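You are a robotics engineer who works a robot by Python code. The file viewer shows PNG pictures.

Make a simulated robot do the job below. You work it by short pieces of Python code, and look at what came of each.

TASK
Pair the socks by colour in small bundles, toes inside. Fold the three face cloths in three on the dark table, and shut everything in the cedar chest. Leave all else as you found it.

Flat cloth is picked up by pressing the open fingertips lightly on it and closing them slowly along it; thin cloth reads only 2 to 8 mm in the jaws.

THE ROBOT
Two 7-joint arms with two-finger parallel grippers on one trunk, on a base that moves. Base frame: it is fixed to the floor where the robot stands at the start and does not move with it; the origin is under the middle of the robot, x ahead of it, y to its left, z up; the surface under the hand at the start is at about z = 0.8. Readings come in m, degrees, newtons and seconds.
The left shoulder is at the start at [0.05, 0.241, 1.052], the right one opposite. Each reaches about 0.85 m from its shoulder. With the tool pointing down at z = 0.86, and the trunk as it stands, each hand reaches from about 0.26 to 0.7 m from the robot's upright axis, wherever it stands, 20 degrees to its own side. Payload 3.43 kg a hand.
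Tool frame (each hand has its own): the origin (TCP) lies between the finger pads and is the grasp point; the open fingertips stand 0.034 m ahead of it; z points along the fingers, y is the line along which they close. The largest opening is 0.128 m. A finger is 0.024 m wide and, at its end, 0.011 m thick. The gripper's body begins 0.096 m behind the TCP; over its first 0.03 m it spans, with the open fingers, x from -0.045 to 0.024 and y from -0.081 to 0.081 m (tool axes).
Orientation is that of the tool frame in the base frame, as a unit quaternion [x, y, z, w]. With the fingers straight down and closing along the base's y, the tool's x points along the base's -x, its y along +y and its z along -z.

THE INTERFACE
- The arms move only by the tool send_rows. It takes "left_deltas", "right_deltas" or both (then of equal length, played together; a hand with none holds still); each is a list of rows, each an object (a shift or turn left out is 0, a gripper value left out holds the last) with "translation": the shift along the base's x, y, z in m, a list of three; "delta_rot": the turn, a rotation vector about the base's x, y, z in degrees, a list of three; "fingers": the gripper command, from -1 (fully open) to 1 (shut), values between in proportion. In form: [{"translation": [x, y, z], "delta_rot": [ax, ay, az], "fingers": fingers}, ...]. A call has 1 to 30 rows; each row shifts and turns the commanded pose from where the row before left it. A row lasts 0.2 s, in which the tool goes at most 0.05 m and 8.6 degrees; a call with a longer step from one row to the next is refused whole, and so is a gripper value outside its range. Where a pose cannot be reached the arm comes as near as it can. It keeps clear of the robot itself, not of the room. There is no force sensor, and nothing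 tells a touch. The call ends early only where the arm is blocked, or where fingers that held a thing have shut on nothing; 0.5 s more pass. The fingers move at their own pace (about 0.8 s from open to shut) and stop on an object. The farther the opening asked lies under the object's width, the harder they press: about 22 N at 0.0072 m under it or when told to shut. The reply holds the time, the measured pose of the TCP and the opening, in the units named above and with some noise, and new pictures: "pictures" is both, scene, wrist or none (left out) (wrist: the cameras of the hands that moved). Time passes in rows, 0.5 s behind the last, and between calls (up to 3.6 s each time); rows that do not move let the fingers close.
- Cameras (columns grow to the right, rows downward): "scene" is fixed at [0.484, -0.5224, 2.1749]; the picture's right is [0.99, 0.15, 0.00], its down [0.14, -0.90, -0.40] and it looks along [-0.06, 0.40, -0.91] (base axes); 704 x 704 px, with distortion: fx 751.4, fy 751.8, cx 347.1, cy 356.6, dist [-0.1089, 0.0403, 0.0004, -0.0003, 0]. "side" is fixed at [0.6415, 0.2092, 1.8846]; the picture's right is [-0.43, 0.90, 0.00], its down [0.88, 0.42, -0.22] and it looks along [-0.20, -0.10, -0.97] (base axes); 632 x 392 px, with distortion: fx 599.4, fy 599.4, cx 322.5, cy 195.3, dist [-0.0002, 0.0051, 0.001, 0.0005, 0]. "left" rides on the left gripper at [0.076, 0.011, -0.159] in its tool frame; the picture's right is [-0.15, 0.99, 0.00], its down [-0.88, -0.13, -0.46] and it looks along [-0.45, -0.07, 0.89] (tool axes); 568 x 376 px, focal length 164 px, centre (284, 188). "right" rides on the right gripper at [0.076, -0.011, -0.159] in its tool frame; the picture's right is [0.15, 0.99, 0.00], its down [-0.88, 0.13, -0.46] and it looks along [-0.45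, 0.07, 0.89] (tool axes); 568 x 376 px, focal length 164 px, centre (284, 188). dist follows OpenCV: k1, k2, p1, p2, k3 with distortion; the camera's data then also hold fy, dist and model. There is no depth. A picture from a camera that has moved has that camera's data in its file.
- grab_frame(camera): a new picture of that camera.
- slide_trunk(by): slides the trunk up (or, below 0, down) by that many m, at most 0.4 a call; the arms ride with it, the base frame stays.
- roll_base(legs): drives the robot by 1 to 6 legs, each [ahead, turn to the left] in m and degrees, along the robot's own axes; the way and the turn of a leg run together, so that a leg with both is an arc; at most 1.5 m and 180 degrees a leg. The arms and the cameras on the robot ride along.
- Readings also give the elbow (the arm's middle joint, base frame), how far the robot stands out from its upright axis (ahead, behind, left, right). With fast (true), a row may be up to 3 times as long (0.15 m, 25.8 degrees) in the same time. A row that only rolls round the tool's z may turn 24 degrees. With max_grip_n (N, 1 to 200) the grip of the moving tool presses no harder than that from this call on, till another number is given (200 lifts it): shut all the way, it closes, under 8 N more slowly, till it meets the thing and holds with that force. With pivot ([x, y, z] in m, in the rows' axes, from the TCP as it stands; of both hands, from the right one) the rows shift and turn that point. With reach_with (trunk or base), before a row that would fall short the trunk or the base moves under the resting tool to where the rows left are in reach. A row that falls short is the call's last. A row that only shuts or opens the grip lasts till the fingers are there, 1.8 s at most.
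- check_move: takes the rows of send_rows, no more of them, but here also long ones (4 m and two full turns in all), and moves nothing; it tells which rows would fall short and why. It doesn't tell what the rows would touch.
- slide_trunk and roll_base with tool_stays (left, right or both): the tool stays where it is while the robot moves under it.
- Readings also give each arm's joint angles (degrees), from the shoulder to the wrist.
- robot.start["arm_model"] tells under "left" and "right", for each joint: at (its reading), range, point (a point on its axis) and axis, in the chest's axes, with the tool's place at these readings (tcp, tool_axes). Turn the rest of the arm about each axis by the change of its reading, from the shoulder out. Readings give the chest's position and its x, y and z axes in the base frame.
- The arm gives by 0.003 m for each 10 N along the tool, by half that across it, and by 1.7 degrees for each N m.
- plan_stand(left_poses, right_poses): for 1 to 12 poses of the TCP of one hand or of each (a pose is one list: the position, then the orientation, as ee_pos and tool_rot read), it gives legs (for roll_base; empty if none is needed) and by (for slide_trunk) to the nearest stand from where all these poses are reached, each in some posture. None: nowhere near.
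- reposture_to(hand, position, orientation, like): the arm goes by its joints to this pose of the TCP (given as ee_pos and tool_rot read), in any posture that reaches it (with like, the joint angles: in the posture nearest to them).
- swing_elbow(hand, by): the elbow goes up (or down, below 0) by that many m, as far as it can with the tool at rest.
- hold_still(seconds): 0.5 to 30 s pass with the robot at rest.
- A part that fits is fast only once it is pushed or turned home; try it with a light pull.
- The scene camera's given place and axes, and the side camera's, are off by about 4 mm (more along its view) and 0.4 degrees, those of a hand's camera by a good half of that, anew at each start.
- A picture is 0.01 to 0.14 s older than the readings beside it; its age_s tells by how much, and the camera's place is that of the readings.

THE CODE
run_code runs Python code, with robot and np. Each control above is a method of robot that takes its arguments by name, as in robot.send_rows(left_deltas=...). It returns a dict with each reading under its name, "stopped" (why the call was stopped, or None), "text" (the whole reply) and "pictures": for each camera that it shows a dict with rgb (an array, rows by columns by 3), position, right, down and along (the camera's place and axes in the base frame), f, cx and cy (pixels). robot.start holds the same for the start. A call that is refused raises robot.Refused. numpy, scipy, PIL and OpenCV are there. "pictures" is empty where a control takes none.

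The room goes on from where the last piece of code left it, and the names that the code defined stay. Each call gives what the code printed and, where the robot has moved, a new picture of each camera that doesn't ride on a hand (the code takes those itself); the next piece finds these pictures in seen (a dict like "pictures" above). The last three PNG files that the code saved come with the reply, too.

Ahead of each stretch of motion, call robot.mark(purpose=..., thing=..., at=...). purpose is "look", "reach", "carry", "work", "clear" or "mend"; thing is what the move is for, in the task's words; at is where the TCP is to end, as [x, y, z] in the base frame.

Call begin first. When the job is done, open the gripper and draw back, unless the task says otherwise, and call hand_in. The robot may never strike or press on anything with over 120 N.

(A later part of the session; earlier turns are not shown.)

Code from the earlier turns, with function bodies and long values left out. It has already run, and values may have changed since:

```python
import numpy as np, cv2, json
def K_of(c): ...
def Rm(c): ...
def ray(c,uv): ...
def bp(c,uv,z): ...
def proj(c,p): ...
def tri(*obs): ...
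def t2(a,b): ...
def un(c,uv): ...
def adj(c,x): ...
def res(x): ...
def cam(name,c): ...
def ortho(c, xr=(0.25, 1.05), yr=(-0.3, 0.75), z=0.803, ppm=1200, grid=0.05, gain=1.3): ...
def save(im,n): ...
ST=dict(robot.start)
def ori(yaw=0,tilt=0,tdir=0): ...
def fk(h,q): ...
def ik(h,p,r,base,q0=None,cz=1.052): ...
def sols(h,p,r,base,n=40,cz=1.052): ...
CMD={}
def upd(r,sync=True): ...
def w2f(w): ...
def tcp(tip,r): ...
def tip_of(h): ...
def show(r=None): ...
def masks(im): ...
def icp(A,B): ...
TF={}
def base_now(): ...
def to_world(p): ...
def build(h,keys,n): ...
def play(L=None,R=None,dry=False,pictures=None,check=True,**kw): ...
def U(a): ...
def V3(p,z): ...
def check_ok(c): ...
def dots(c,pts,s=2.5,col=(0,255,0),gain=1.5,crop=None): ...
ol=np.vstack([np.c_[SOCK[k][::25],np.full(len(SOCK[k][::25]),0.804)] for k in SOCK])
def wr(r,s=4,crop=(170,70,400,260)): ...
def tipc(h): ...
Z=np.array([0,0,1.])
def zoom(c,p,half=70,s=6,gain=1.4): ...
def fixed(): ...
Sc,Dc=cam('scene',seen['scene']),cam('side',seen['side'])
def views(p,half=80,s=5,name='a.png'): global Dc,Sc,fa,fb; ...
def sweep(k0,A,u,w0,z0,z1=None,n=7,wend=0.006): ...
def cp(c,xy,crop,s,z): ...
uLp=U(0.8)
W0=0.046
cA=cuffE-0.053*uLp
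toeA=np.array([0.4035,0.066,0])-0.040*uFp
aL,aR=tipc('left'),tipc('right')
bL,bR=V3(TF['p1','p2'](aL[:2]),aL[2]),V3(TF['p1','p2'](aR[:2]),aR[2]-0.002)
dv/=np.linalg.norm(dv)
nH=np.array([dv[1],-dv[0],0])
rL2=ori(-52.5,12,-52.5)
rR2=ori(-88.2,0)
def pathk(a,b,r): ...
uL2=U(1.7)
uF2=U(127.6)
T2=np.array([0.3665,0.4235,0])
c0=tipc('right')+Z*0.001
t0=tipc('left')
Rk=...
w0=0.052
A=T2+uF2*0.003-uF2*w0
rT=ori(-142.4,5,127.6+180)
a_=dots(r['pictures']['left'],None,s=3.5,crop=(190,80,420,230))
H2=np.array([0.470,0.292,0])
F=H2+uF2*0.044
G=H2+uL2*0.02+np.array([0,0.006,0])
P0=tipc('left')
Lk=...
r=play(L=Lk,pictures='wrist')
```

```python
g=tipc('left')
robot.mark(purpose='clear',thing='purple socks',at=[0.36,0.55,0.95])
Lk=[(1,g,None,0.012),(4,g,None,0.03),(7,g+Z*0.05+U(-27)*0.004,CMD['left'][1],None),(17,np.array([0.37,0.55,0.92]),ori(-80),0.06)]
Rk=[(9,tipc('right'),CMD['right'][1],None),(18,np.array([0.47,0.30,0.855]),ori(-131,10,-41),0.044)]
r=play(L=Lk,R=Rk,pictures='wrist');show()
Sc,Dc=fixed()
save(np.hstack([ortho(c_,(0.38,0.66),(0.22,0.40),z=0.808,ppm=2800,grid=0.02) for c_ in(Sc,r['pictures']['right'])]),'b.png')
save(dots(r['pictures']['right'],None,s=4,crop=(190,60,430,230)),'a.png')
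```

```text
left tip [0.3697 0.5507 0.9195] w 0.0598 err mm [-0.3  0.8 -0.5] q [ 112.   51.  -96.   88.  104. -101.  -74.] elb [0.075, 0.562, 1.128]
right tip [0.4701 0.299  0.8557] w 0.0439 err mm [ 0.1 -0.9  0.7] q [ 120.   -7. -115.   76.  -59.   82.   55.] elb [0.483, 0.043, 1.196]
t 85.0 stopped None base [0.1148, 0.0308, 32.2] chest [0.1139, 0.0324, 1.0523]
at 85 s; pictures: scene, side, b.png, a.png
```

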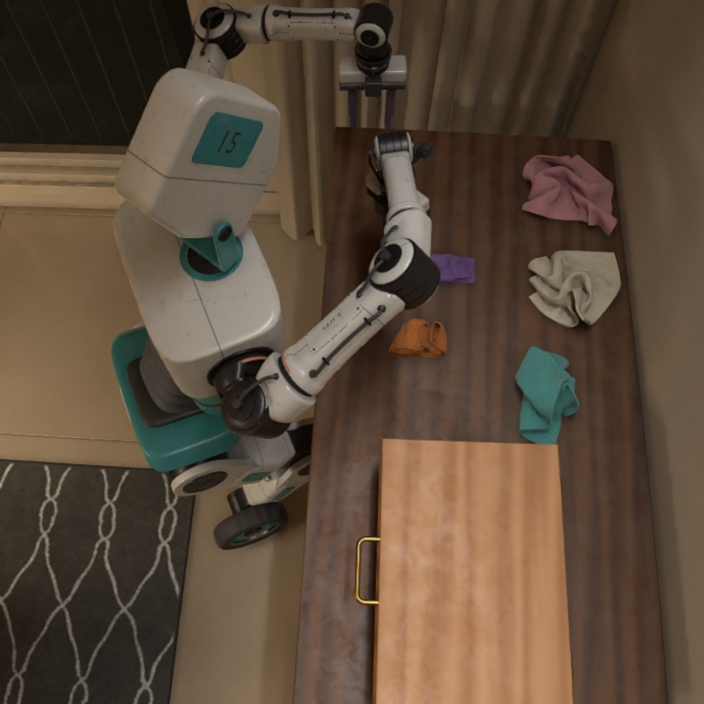

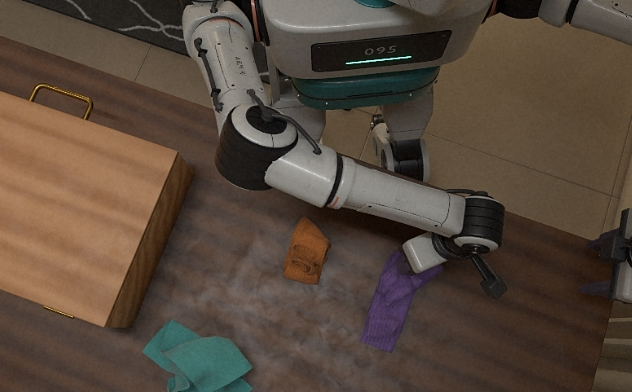

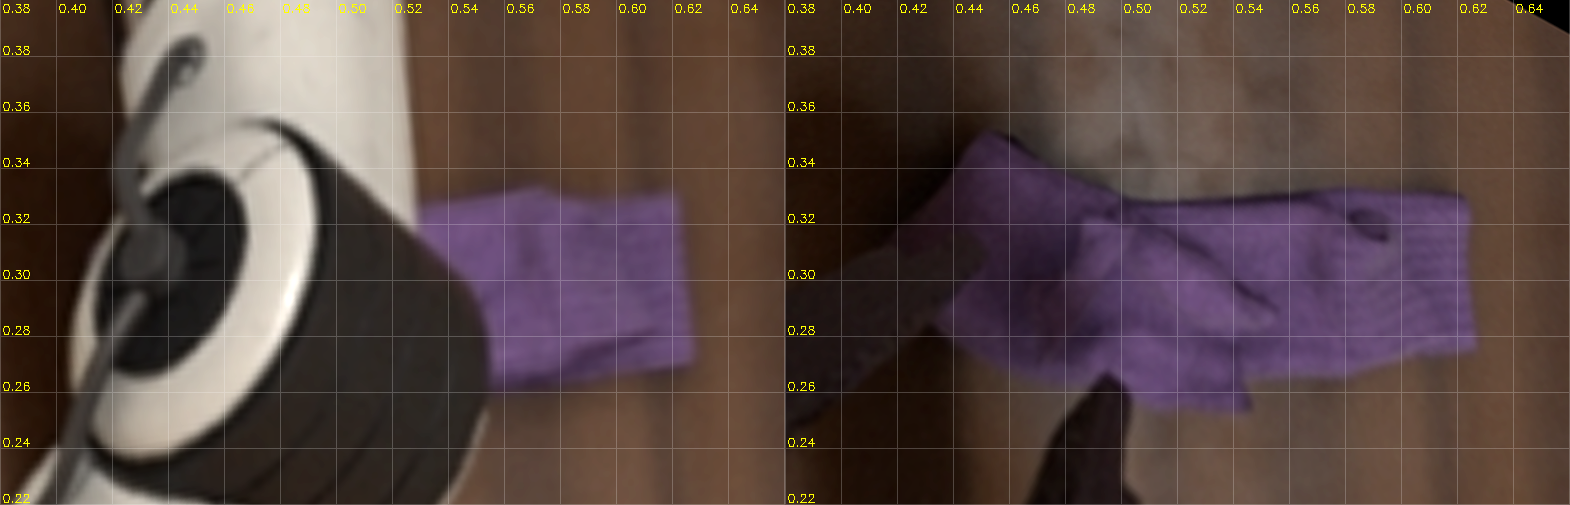

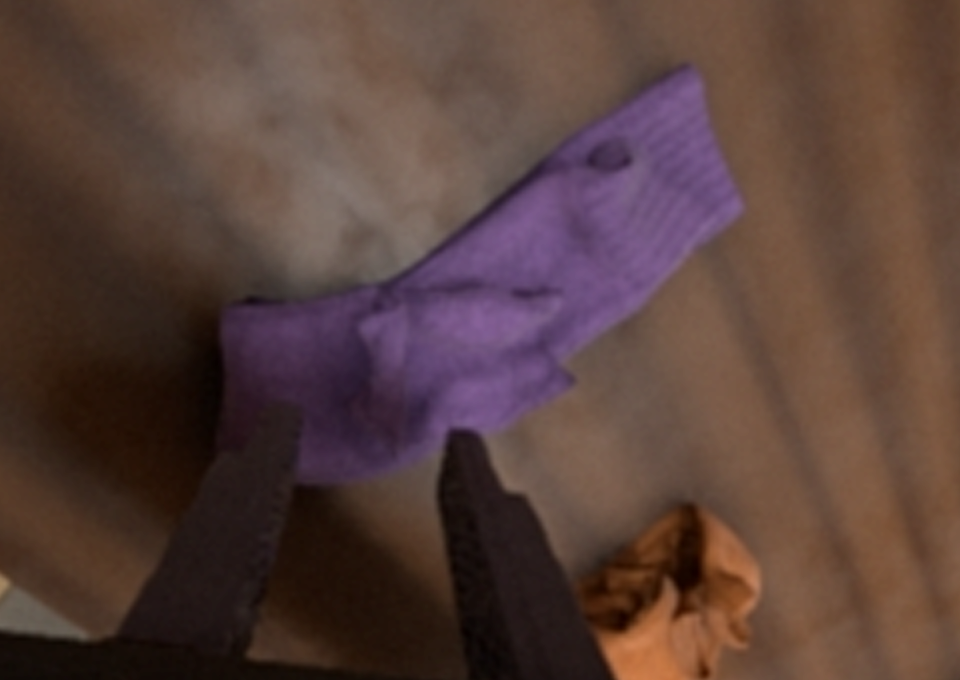

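```python
rc=r['pictures']['right']
save(ortho(Dc,(0.40,0.66),(0.22,0.40),z=0.812,ppm=4500,grid=0.02,gain=1.8),'a.png')
lc=r['pictures']['left'];print(proj(lc,[0.52,0.29,0.81]))
save(zoom(lc,[0.52,0.29,0.81],60,7,1.7)[0],'b.png')
```

```text
[338.106  251.8461]
at 85 s; pictures: a.png, b.png
```

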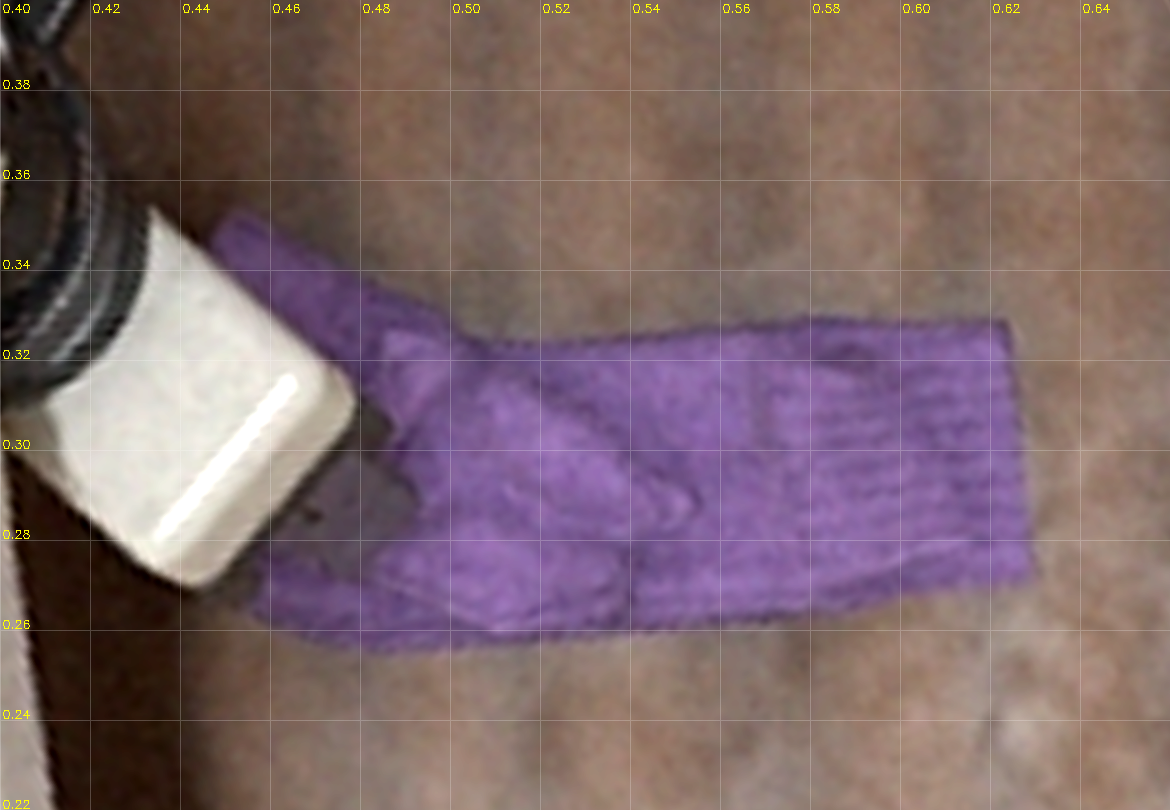

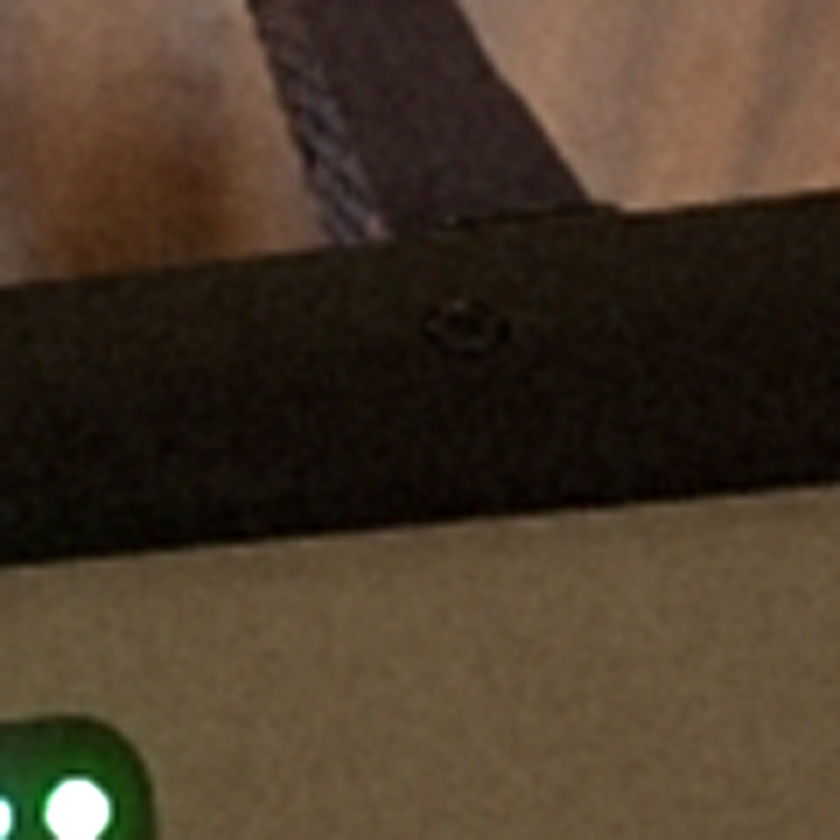

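```python
u2=U(141);E=np.array([0.434,0.329,0]);w0=0.044;A=E+u2*0.004-u2*w0
r2=ori(-129,10,-39)
robot.mark(purpose='reach',thing='purple socks, folded end',at=tcp(V3(A,0.806),r2).tolist())
Rk=[(3,V3(A+u2*w0/2,0.83),r2,w0),(6,V3(A+u2*w0/2,0.8035),r2,w0)]+sweep(7,A,u2,w0,0.8035,0.8062,n=6,wend=0.010)
r=play(R=Rk,pictures='wrist');show()
a_=dots(r['pictures']['right'],None,s=3.5,crop=(190,70,420,230))
assert ST['right_width']>0.005
robot.mark(purpose='work',thing='purple socks, rolled over the toes',at=[0.55,0.297,0.85])
Rk=[(3,np.array([0.469,0.303,0.830]),None,0),(6,np.array([0.494,0.300,0.843]),None,0),(12,np.array([0.532,0.296,0.823]),ori(-94,33,178),0)]
r=play(R=Rk,pictures='wrist');show()
save(np.hstack([a_,dots(r['pictures']['right'],None,s=3.5,crop=(190,70,420,230))]),'b.png')
views([0.52,0.3,0.8],60,6)
```

```text
left tip [0.3698 0.5505 0.9196] w 0.0598 err mm [-0.3  0.6 -0.4] q [ 112.   51.  -96.   88.  104. -101.  -74.] elb [0.075, 0.562, 1.128]
right tip [0.46   0.3066 0.8072] w 0.0085 err mm [-1.1 -0.4  1. ] q [ 115.  -10. -117.   77.  -62.   77.   56.] elb [0.483, 0.059, 1.173]
t 88.4 stopped None base [0.1148, 0.0308, 32.2] chest [0.1138, 0.0323, 1.0523]
left tip [0.3699 0.5506 0.9195] w 0.0598 err mm [-0.1  0.7 -0.5] q [ 112.   51.  -96.   88.  104. -101.  -74.] elb [0.075, 0.562, 1.128]
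right tip [0.5313 0.2949 0.8234] w 0.0082 err mm [-0.6 -1.2  0.4] q [  93.    3. -101.   39.  -48.   98.  -18.] elb [0.544, 0.021, 1.067]
t 91.4 stopped None base [0.1148, 0.0308, 32.2] chest [0.1139, 0.0324, 1.0523]
at 91 s; pictures: scene, side, b.png, a.png
```

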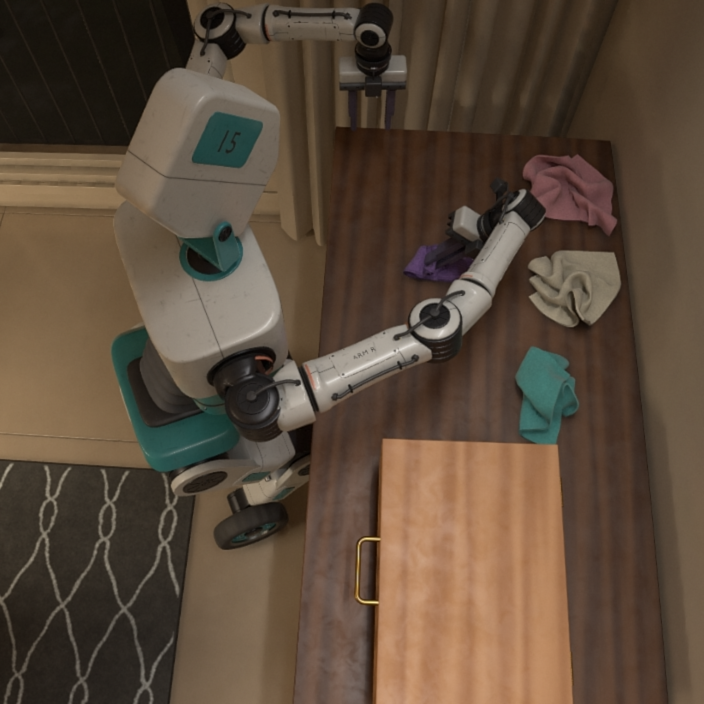

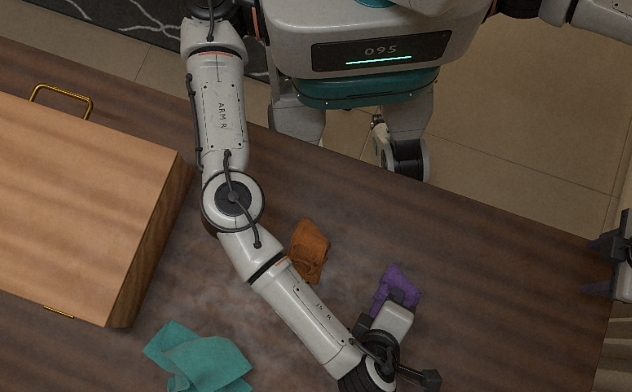

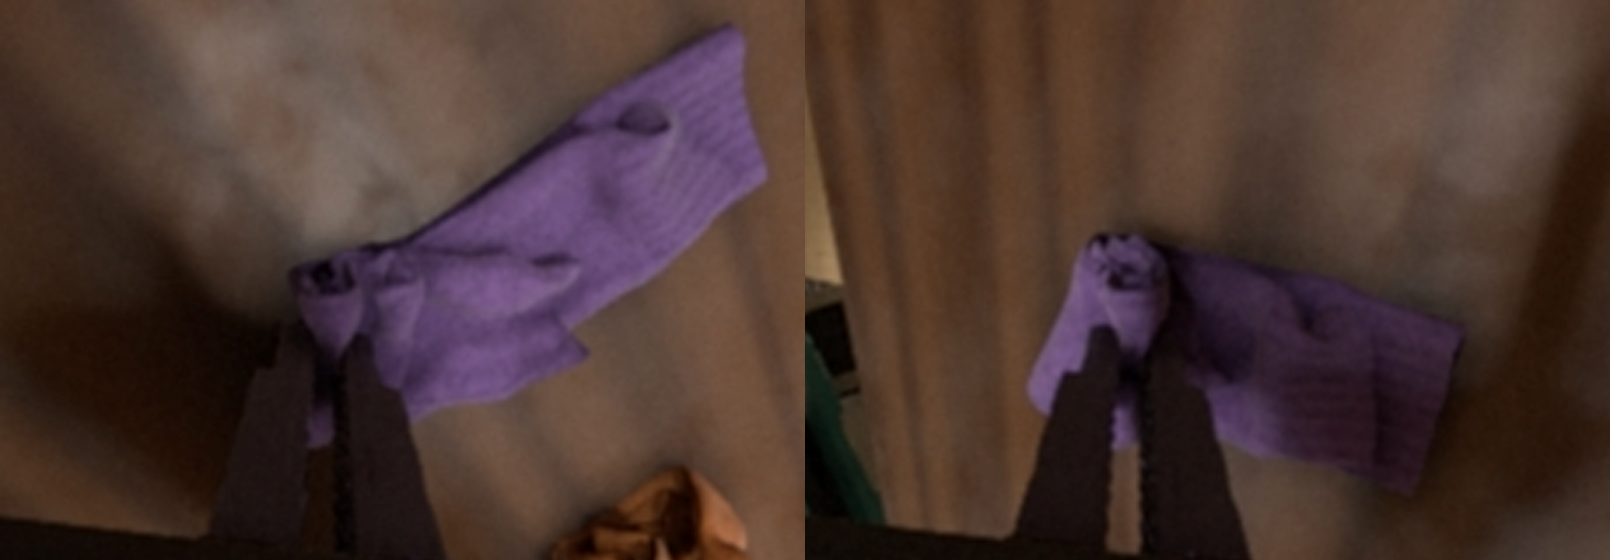

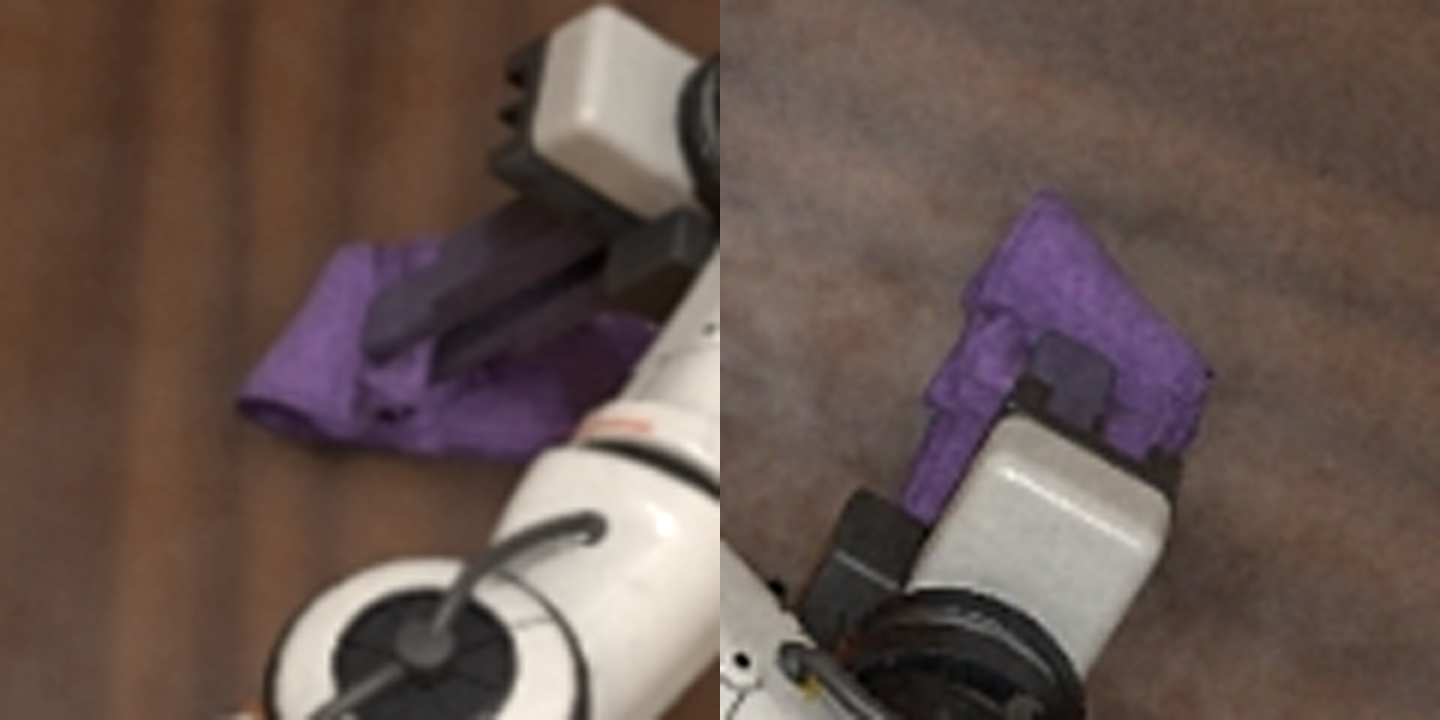

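```python
rr=CMD['right'][1];up=np.array([-np.cos(np.radians(33)),0,np.sin(np.radians(33))]);back=-rr.apply([0,0,1])
g=tipc('right')
Rk=[(1,g,None,0.014),(3,g+up*0.006,rr,0.028),(6,g+up*0.006+back*0.03+np.array([0.012,0,0]),ori(-93,28,178),0.03),(13,np.array([0.612,0.30,0.838]),ori(-88,6,182),0.042)]
r=play(R=Rk,pictures='wrist');show()
views([0.54,0.3,0.8],60,6)
rc=r['pictures']['right']
save(np.hstack([ortho(c_,(0.44,0.70),(0.22,0.39),z=0.806,ppm=3000,grid=0.02,gain=1.7) for c_ in(Dc,rc)]),'b.png')
```

```text
left tip [0.3701 0.5503 0.9196] w 0.0598 err mm [ 0.1  0.4 -0.4] q [ 112.   51.  -96.   88.  104. -101.  -74.] elb [0.076, 0.562, 1.128]
right tip [0.6119 0.2994 0.8389] w 0.0422 err mm [-0.2 -0.6  0.9] q [ 103.    3. -107.   48.  -64.   89.  -18.] elb [0.539, 0.0171, 1.117]
t 99.3 stopped None base [0.1148, 0.0308, 32.2] chest [0.114, 0.0323, 1.0523]
at 99 s; pictures: scene, side, a.png, b.png
```

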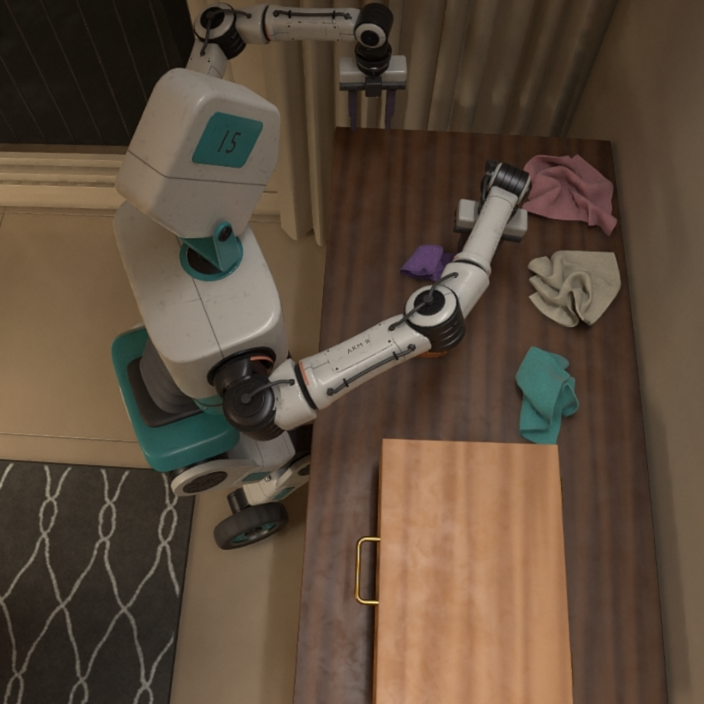

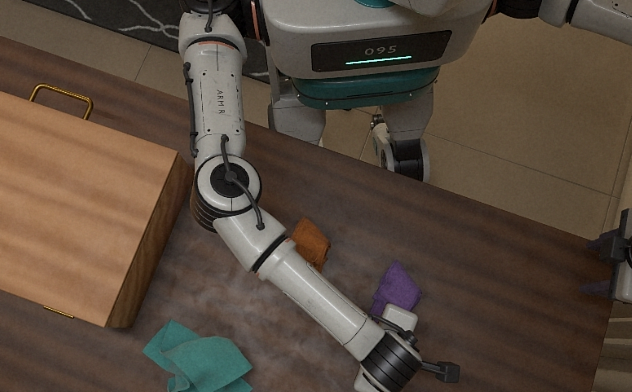

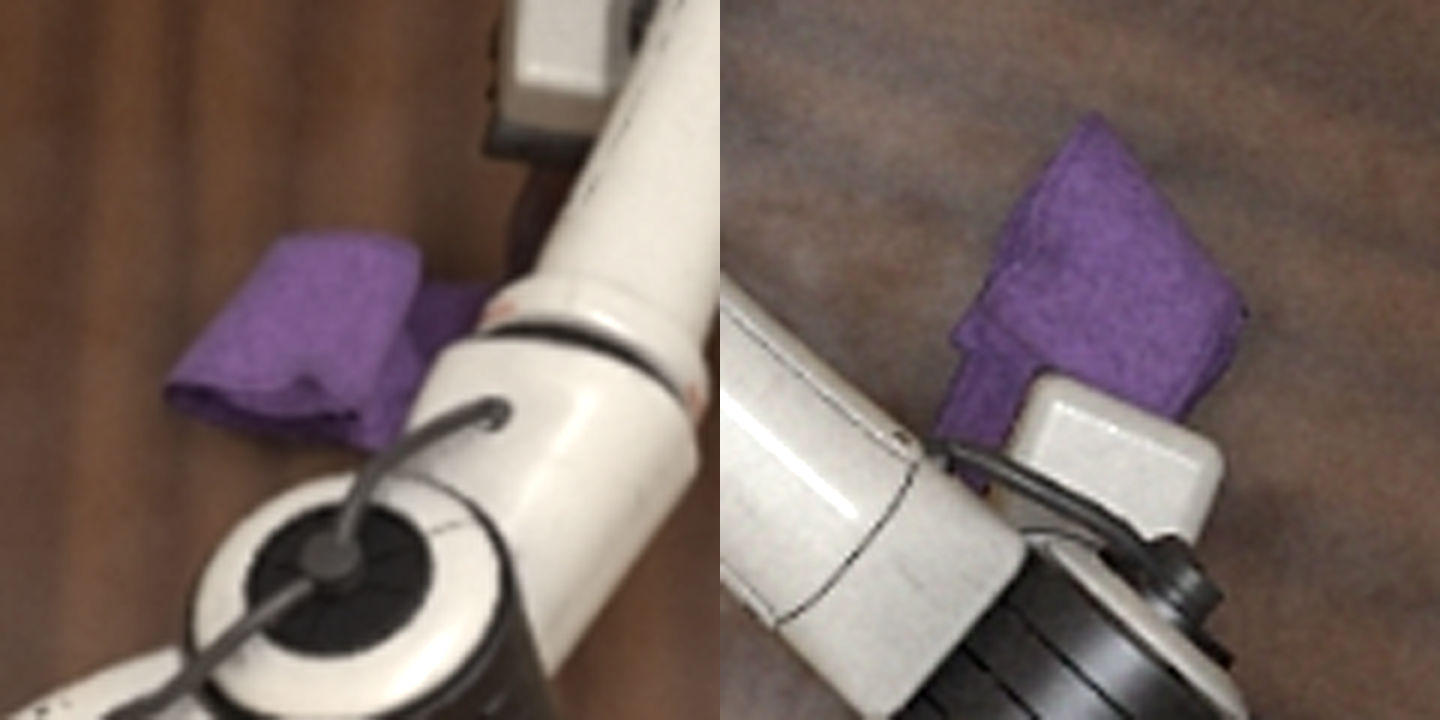

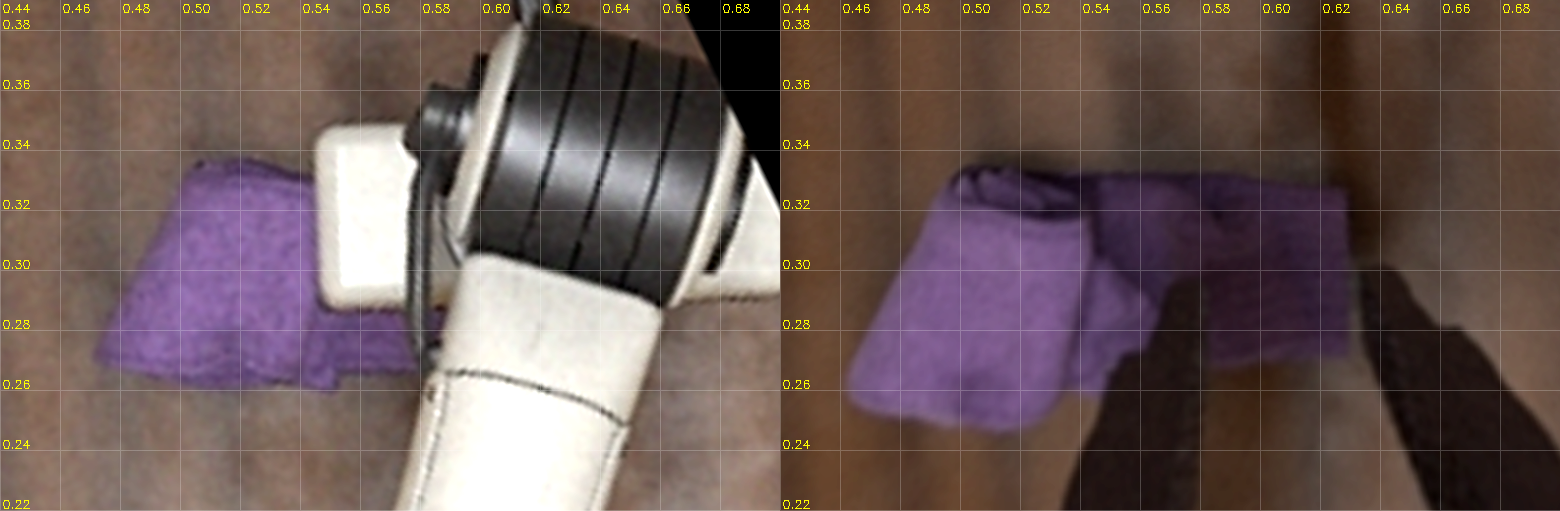

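```python
u3=U(2);E=np.array([0.630,0.299,0]);w0=0.042;A=E+u3*0.004-u3*w0
r3=ori(-88,6,182)
robot.mark(purpose='reach',thing='purple socks, cuffs',at=tcp(V3(A,0.803),r3).tolist())
Rk=[(3,V3(A+u3*w0/2,0.8012),r3,w0)]+sweep(4,A,u3,w0,0.8012,0.8020,n=6,wend=0.006)
r=play(R=Rk,pictures='wrist');show()
a_=dots(r['pictures']['right'],None,s=4,crop=(190,70,390,230),gain=2)
assert ST['right_width']>0.003
robot.mark(purpose='work',thing='purple socks, cuffs over the roll',at=[0.51,0.289,0.86])
Rk=[(3,np.array([0.588,0.295,0.830]),None,0),(6,np.array([0.561,0.291,0.848]),None,0),(10,np.array([0.526,0.287,0.836]),ori(-86,30,4),0)]
r=play(R=Rk,pictures='wrist');show()
save(np.hstack([a_,dots(r['pictures']['right'],None,s=4,crop=(190,70,390,230),gain=2)]),'b.png')
views([0.53,0.3,0.8],60,6)
```

```text
left tip [0.3699 0.5503 0.9196] w 0.0598 err mm [-0.1  0.4 -0.4] q [ 112.   51.  -96.   88.  104. -101.  -74.] elb [0.076, 0.562, 1.128]
right tip [0.5953 0.2971 0.8043] w 0.0048 err mm [ 0.3 -0.6  2.3] q [ 102.    4. -111.   54.  -63.   83.  -14.] elb [0.545, 0.011, 1.11]
t 102.3 stopped None base [0.1148, 0.0308, 32.2] chest [0.1139, 0.0323, 1.052]
left tip [0.3701 0.5503 0.9196] w 0.0598 err mm [ 0.1  0.4 -0.4] q [ 112.   51.  -96.   88.  104. -101.  -74.] elb [0.076, 0.562, 1.128]
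right tip [0.526  0.2863 0.8363] w 0.0048 err mm [ 0.1 -0.7  0.4] q [ 122.   -4. -118.   96.  -85.   74.   32.] elb [0.487, 0.028, 1.208]
t 104.8 stopped None base [0.1148, 0.0308, 32.2] chest [0.114, 0.0323, 1.0521]
at 105 s; pictures: scene, side, b.png, a.png
```

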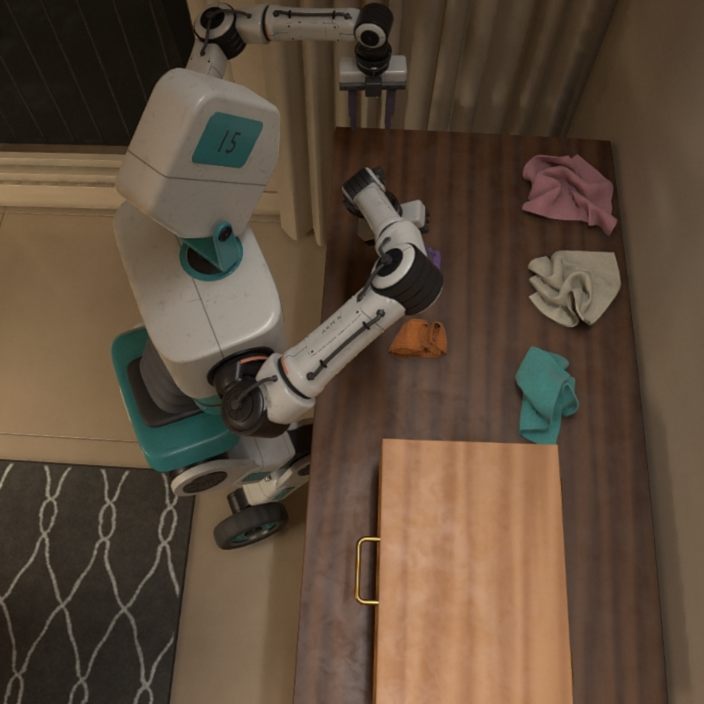

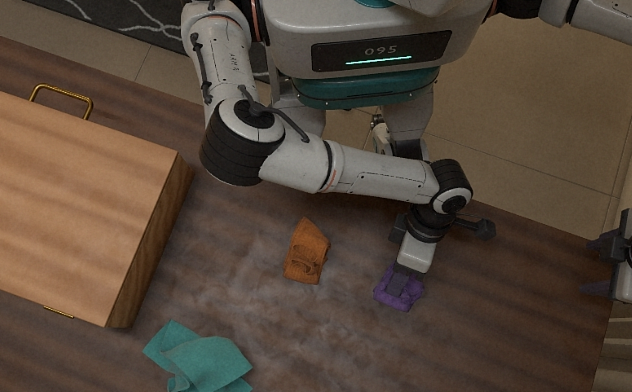

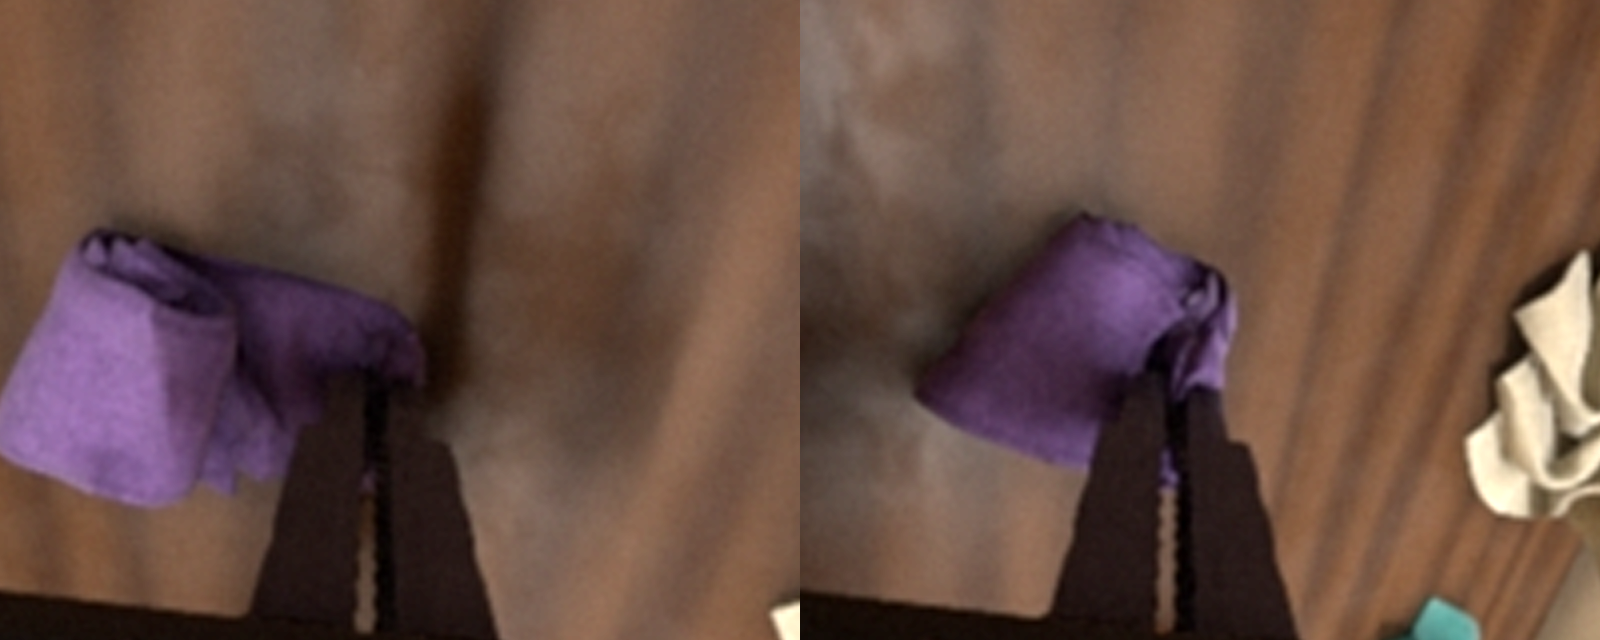

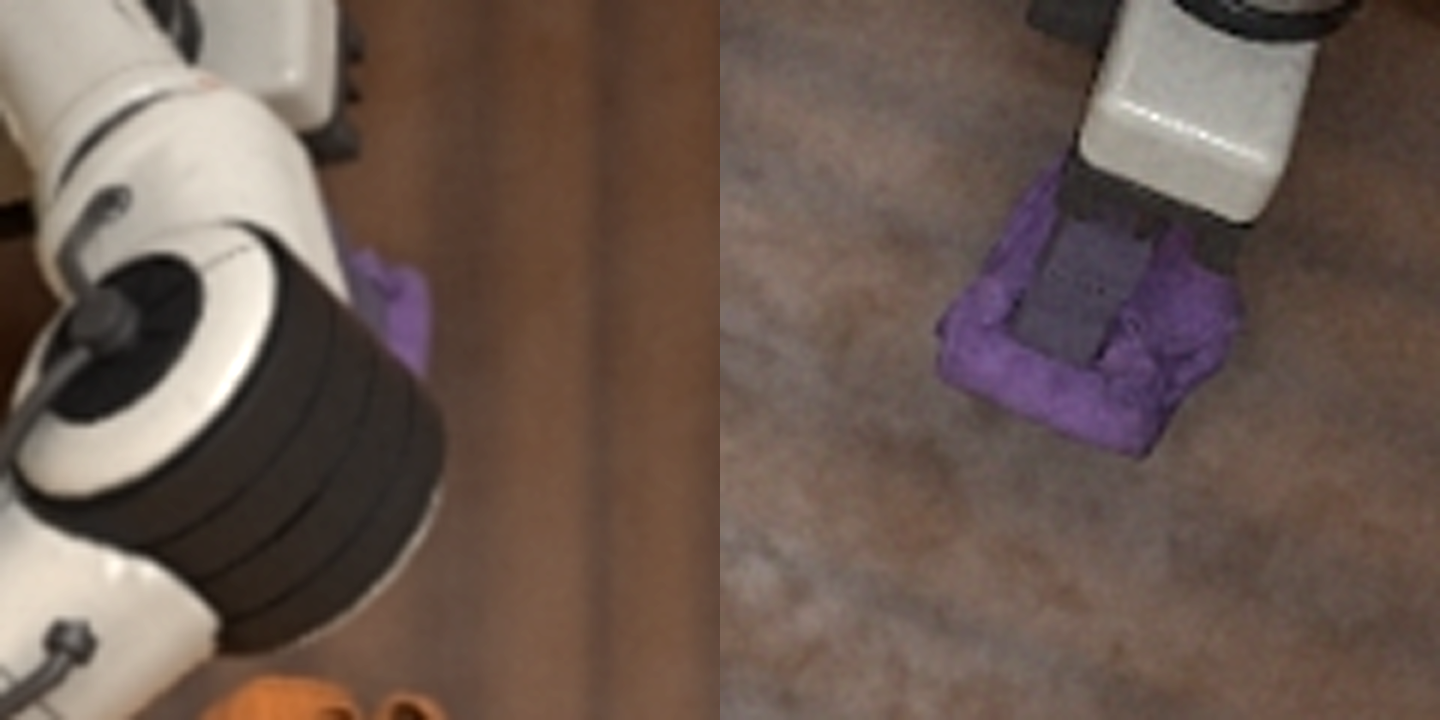

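```python
rr=CMD['right'][1];back=-rr.apply([0,0,1]);up=np.array([np.cos(np.radians(30)),0,np.sin(np.radians(30))])
g=tipc('right')
robot.mark(purpose='clear',thing='purple socks',at=[0.46,0.14,1.03])
Rk=[(1,g,rr,0.012),(3,g+up*0.006+Z*0.002,None,0.024),(6,g+up*0.006+back*0.032+np.array([-0.006,0,0.004]),None,None),(8,g+up*0.008+back*0.065+np.array([-0.004,-0.01,0.01]),rr,0.026),(15,np.array([0.50,0.10,1.0]),ori(-62,25,28),0.026)]
r=play(R=Rk);show()
views([0.52,0.22,0.8],90,4.4)
robot.mark(purpose='reach',thing='cedar chest, handle',at=[0.47,-0.358,0.945])
r=upd(robot.roll_base(legs=[[0,-26]]));show()
c=robot.grab_frame(camera='right')['pictures']['right'];save(dots(c,None,s=2.5),'b.png')
```

```text
left tip [0.37   0.5504 0.9195] w 0.0598 err mm [ 0.   0.5 -0.5] q [ 112.   51.  -96.   88.  104. -101.  -74.] elb [0.076, 0.562, 1.128]
right tip [0.4995 0.0991 1.001 ] w 0.0265 err mm [-0.4 -1.2  1. ] q [ 144.   42. -100.  130.  -68.   86.   -3.] elb [0.51, -0.236, 1.245]
t 108.4 stopped None base [0.1148, 0.0308, 32.2] chest [0.114, 0.0323, 1.0523]
left tip [0.5692 0.3877 0.9193] w 0.0598 err mm [0. 0. 0.] q [ 112.   51.  -96.   88.  104. -101.  -74.] elb [0.309, 0.526, 1.128]
right tip [ 0.4911 -0.0742  1.0006] w 0.0265 err mm [0. 0. 0.] q [ 144.   42. -100.  130.  -68.   86.   -3.] elb [0.355, -0.38, 1.245]
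t 110.2 stopped None base [0.1175, 0.0307, 6.2] chest [0.114, 0.0326, 1.0523]
at 110 s; pictures: scene, side, a.png, b.png
```

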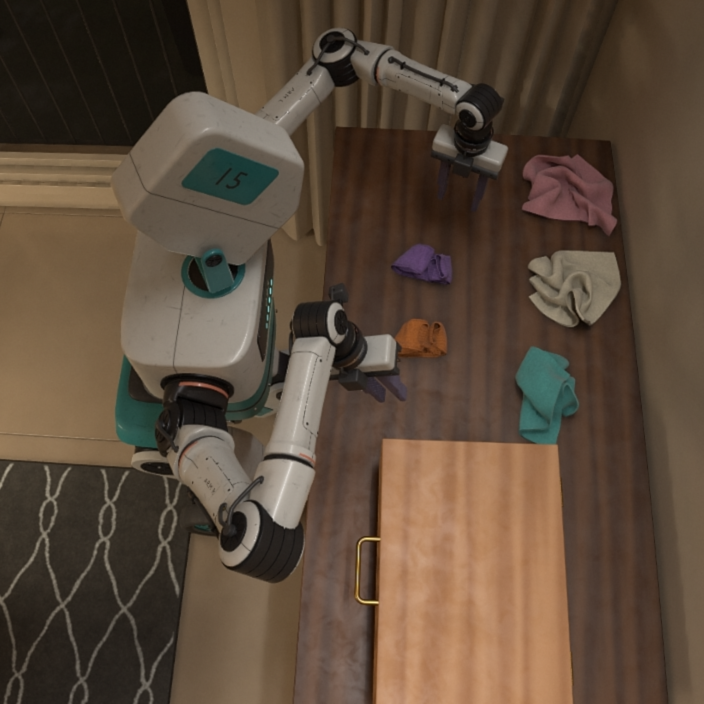

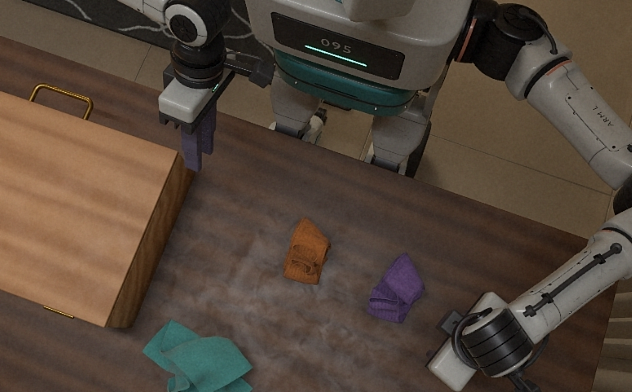

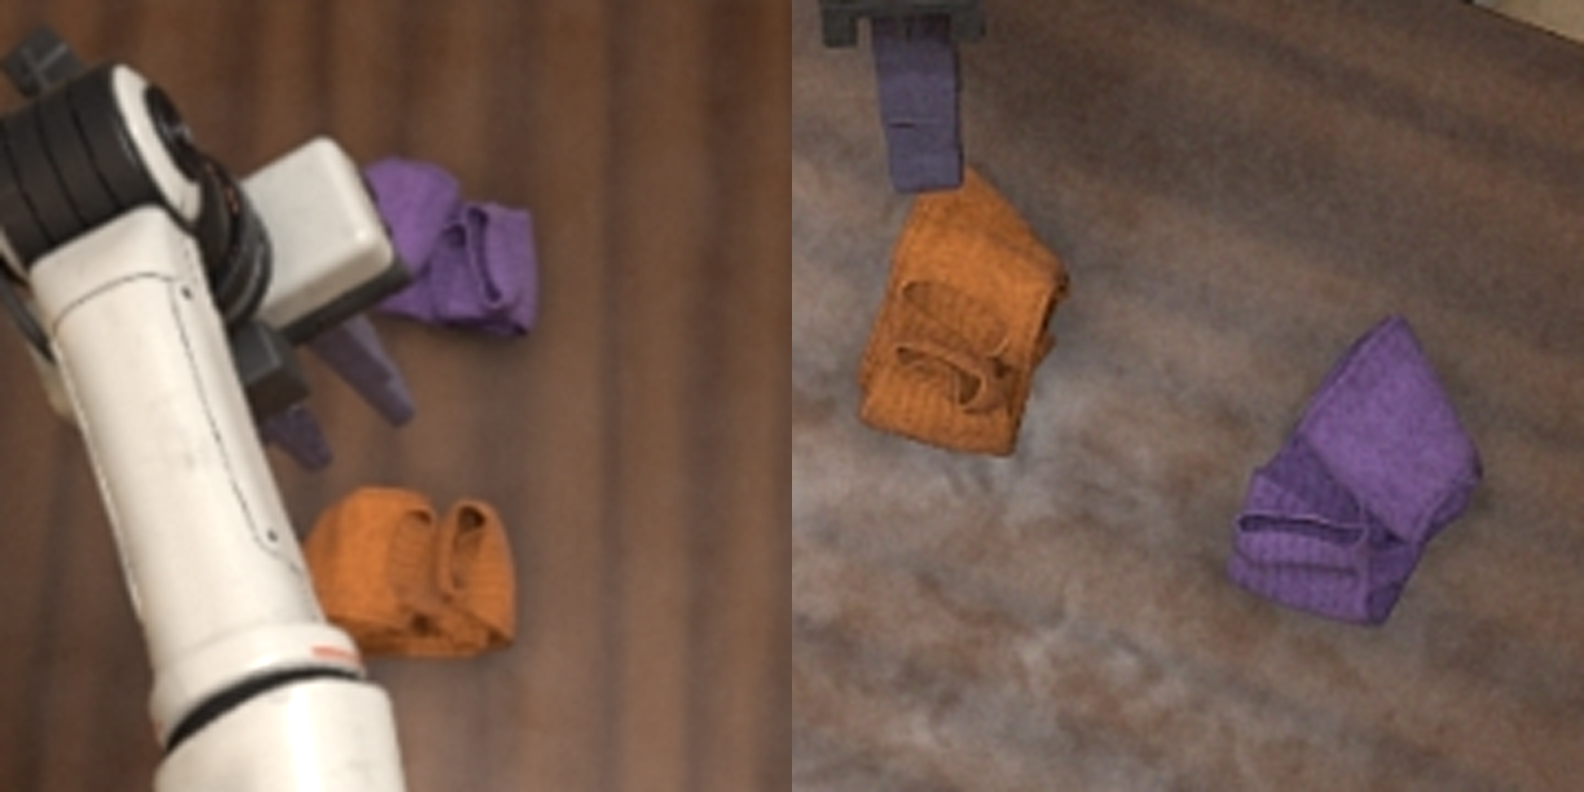

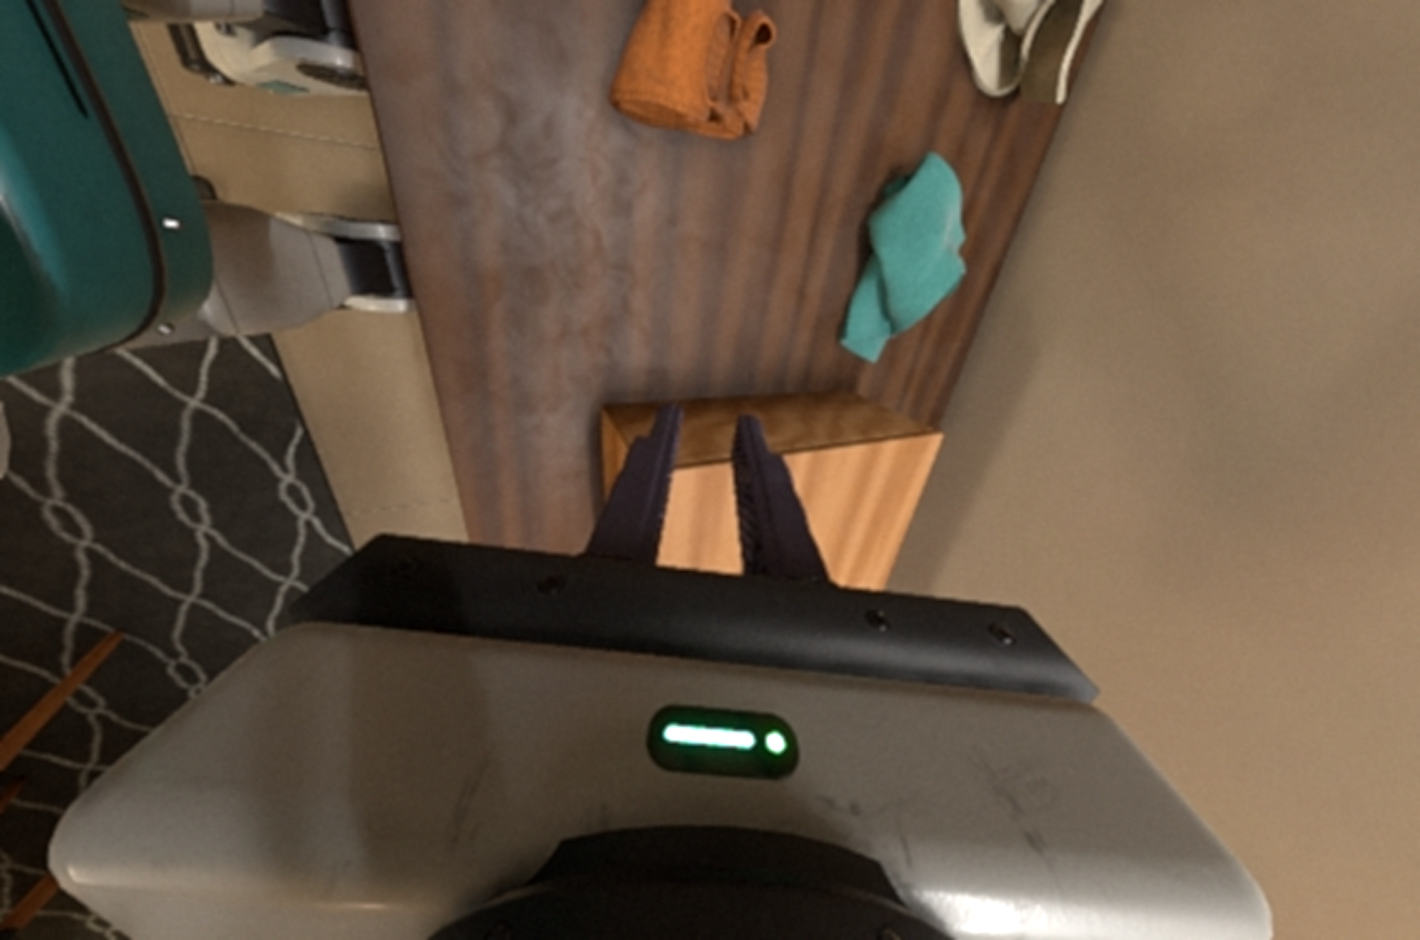

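```python
Sc,Dc=fixed()
save(np.hstack([ortho(c_,(0.44,0.62),(0.06,0.36),z=0.815,ppm=4000,grid=0.02,gain=1.7) for c_ in(Dc,Sc)]),'a.png')
lc=robot.grab_frame(camera='left')['pictures']['left'];save(dots(lc,None,s=2.5),'b.png')
a,fa=zoom(Sc,[0.49,-0.357,0.93],50,8);b,fb=zoom(Dc,[0.49,-0.357,0.93],50,8);save(np.hstack([a,b]),'c.png')
```

```text
at 110 s; pictures: a.png, b.png, c.png
```

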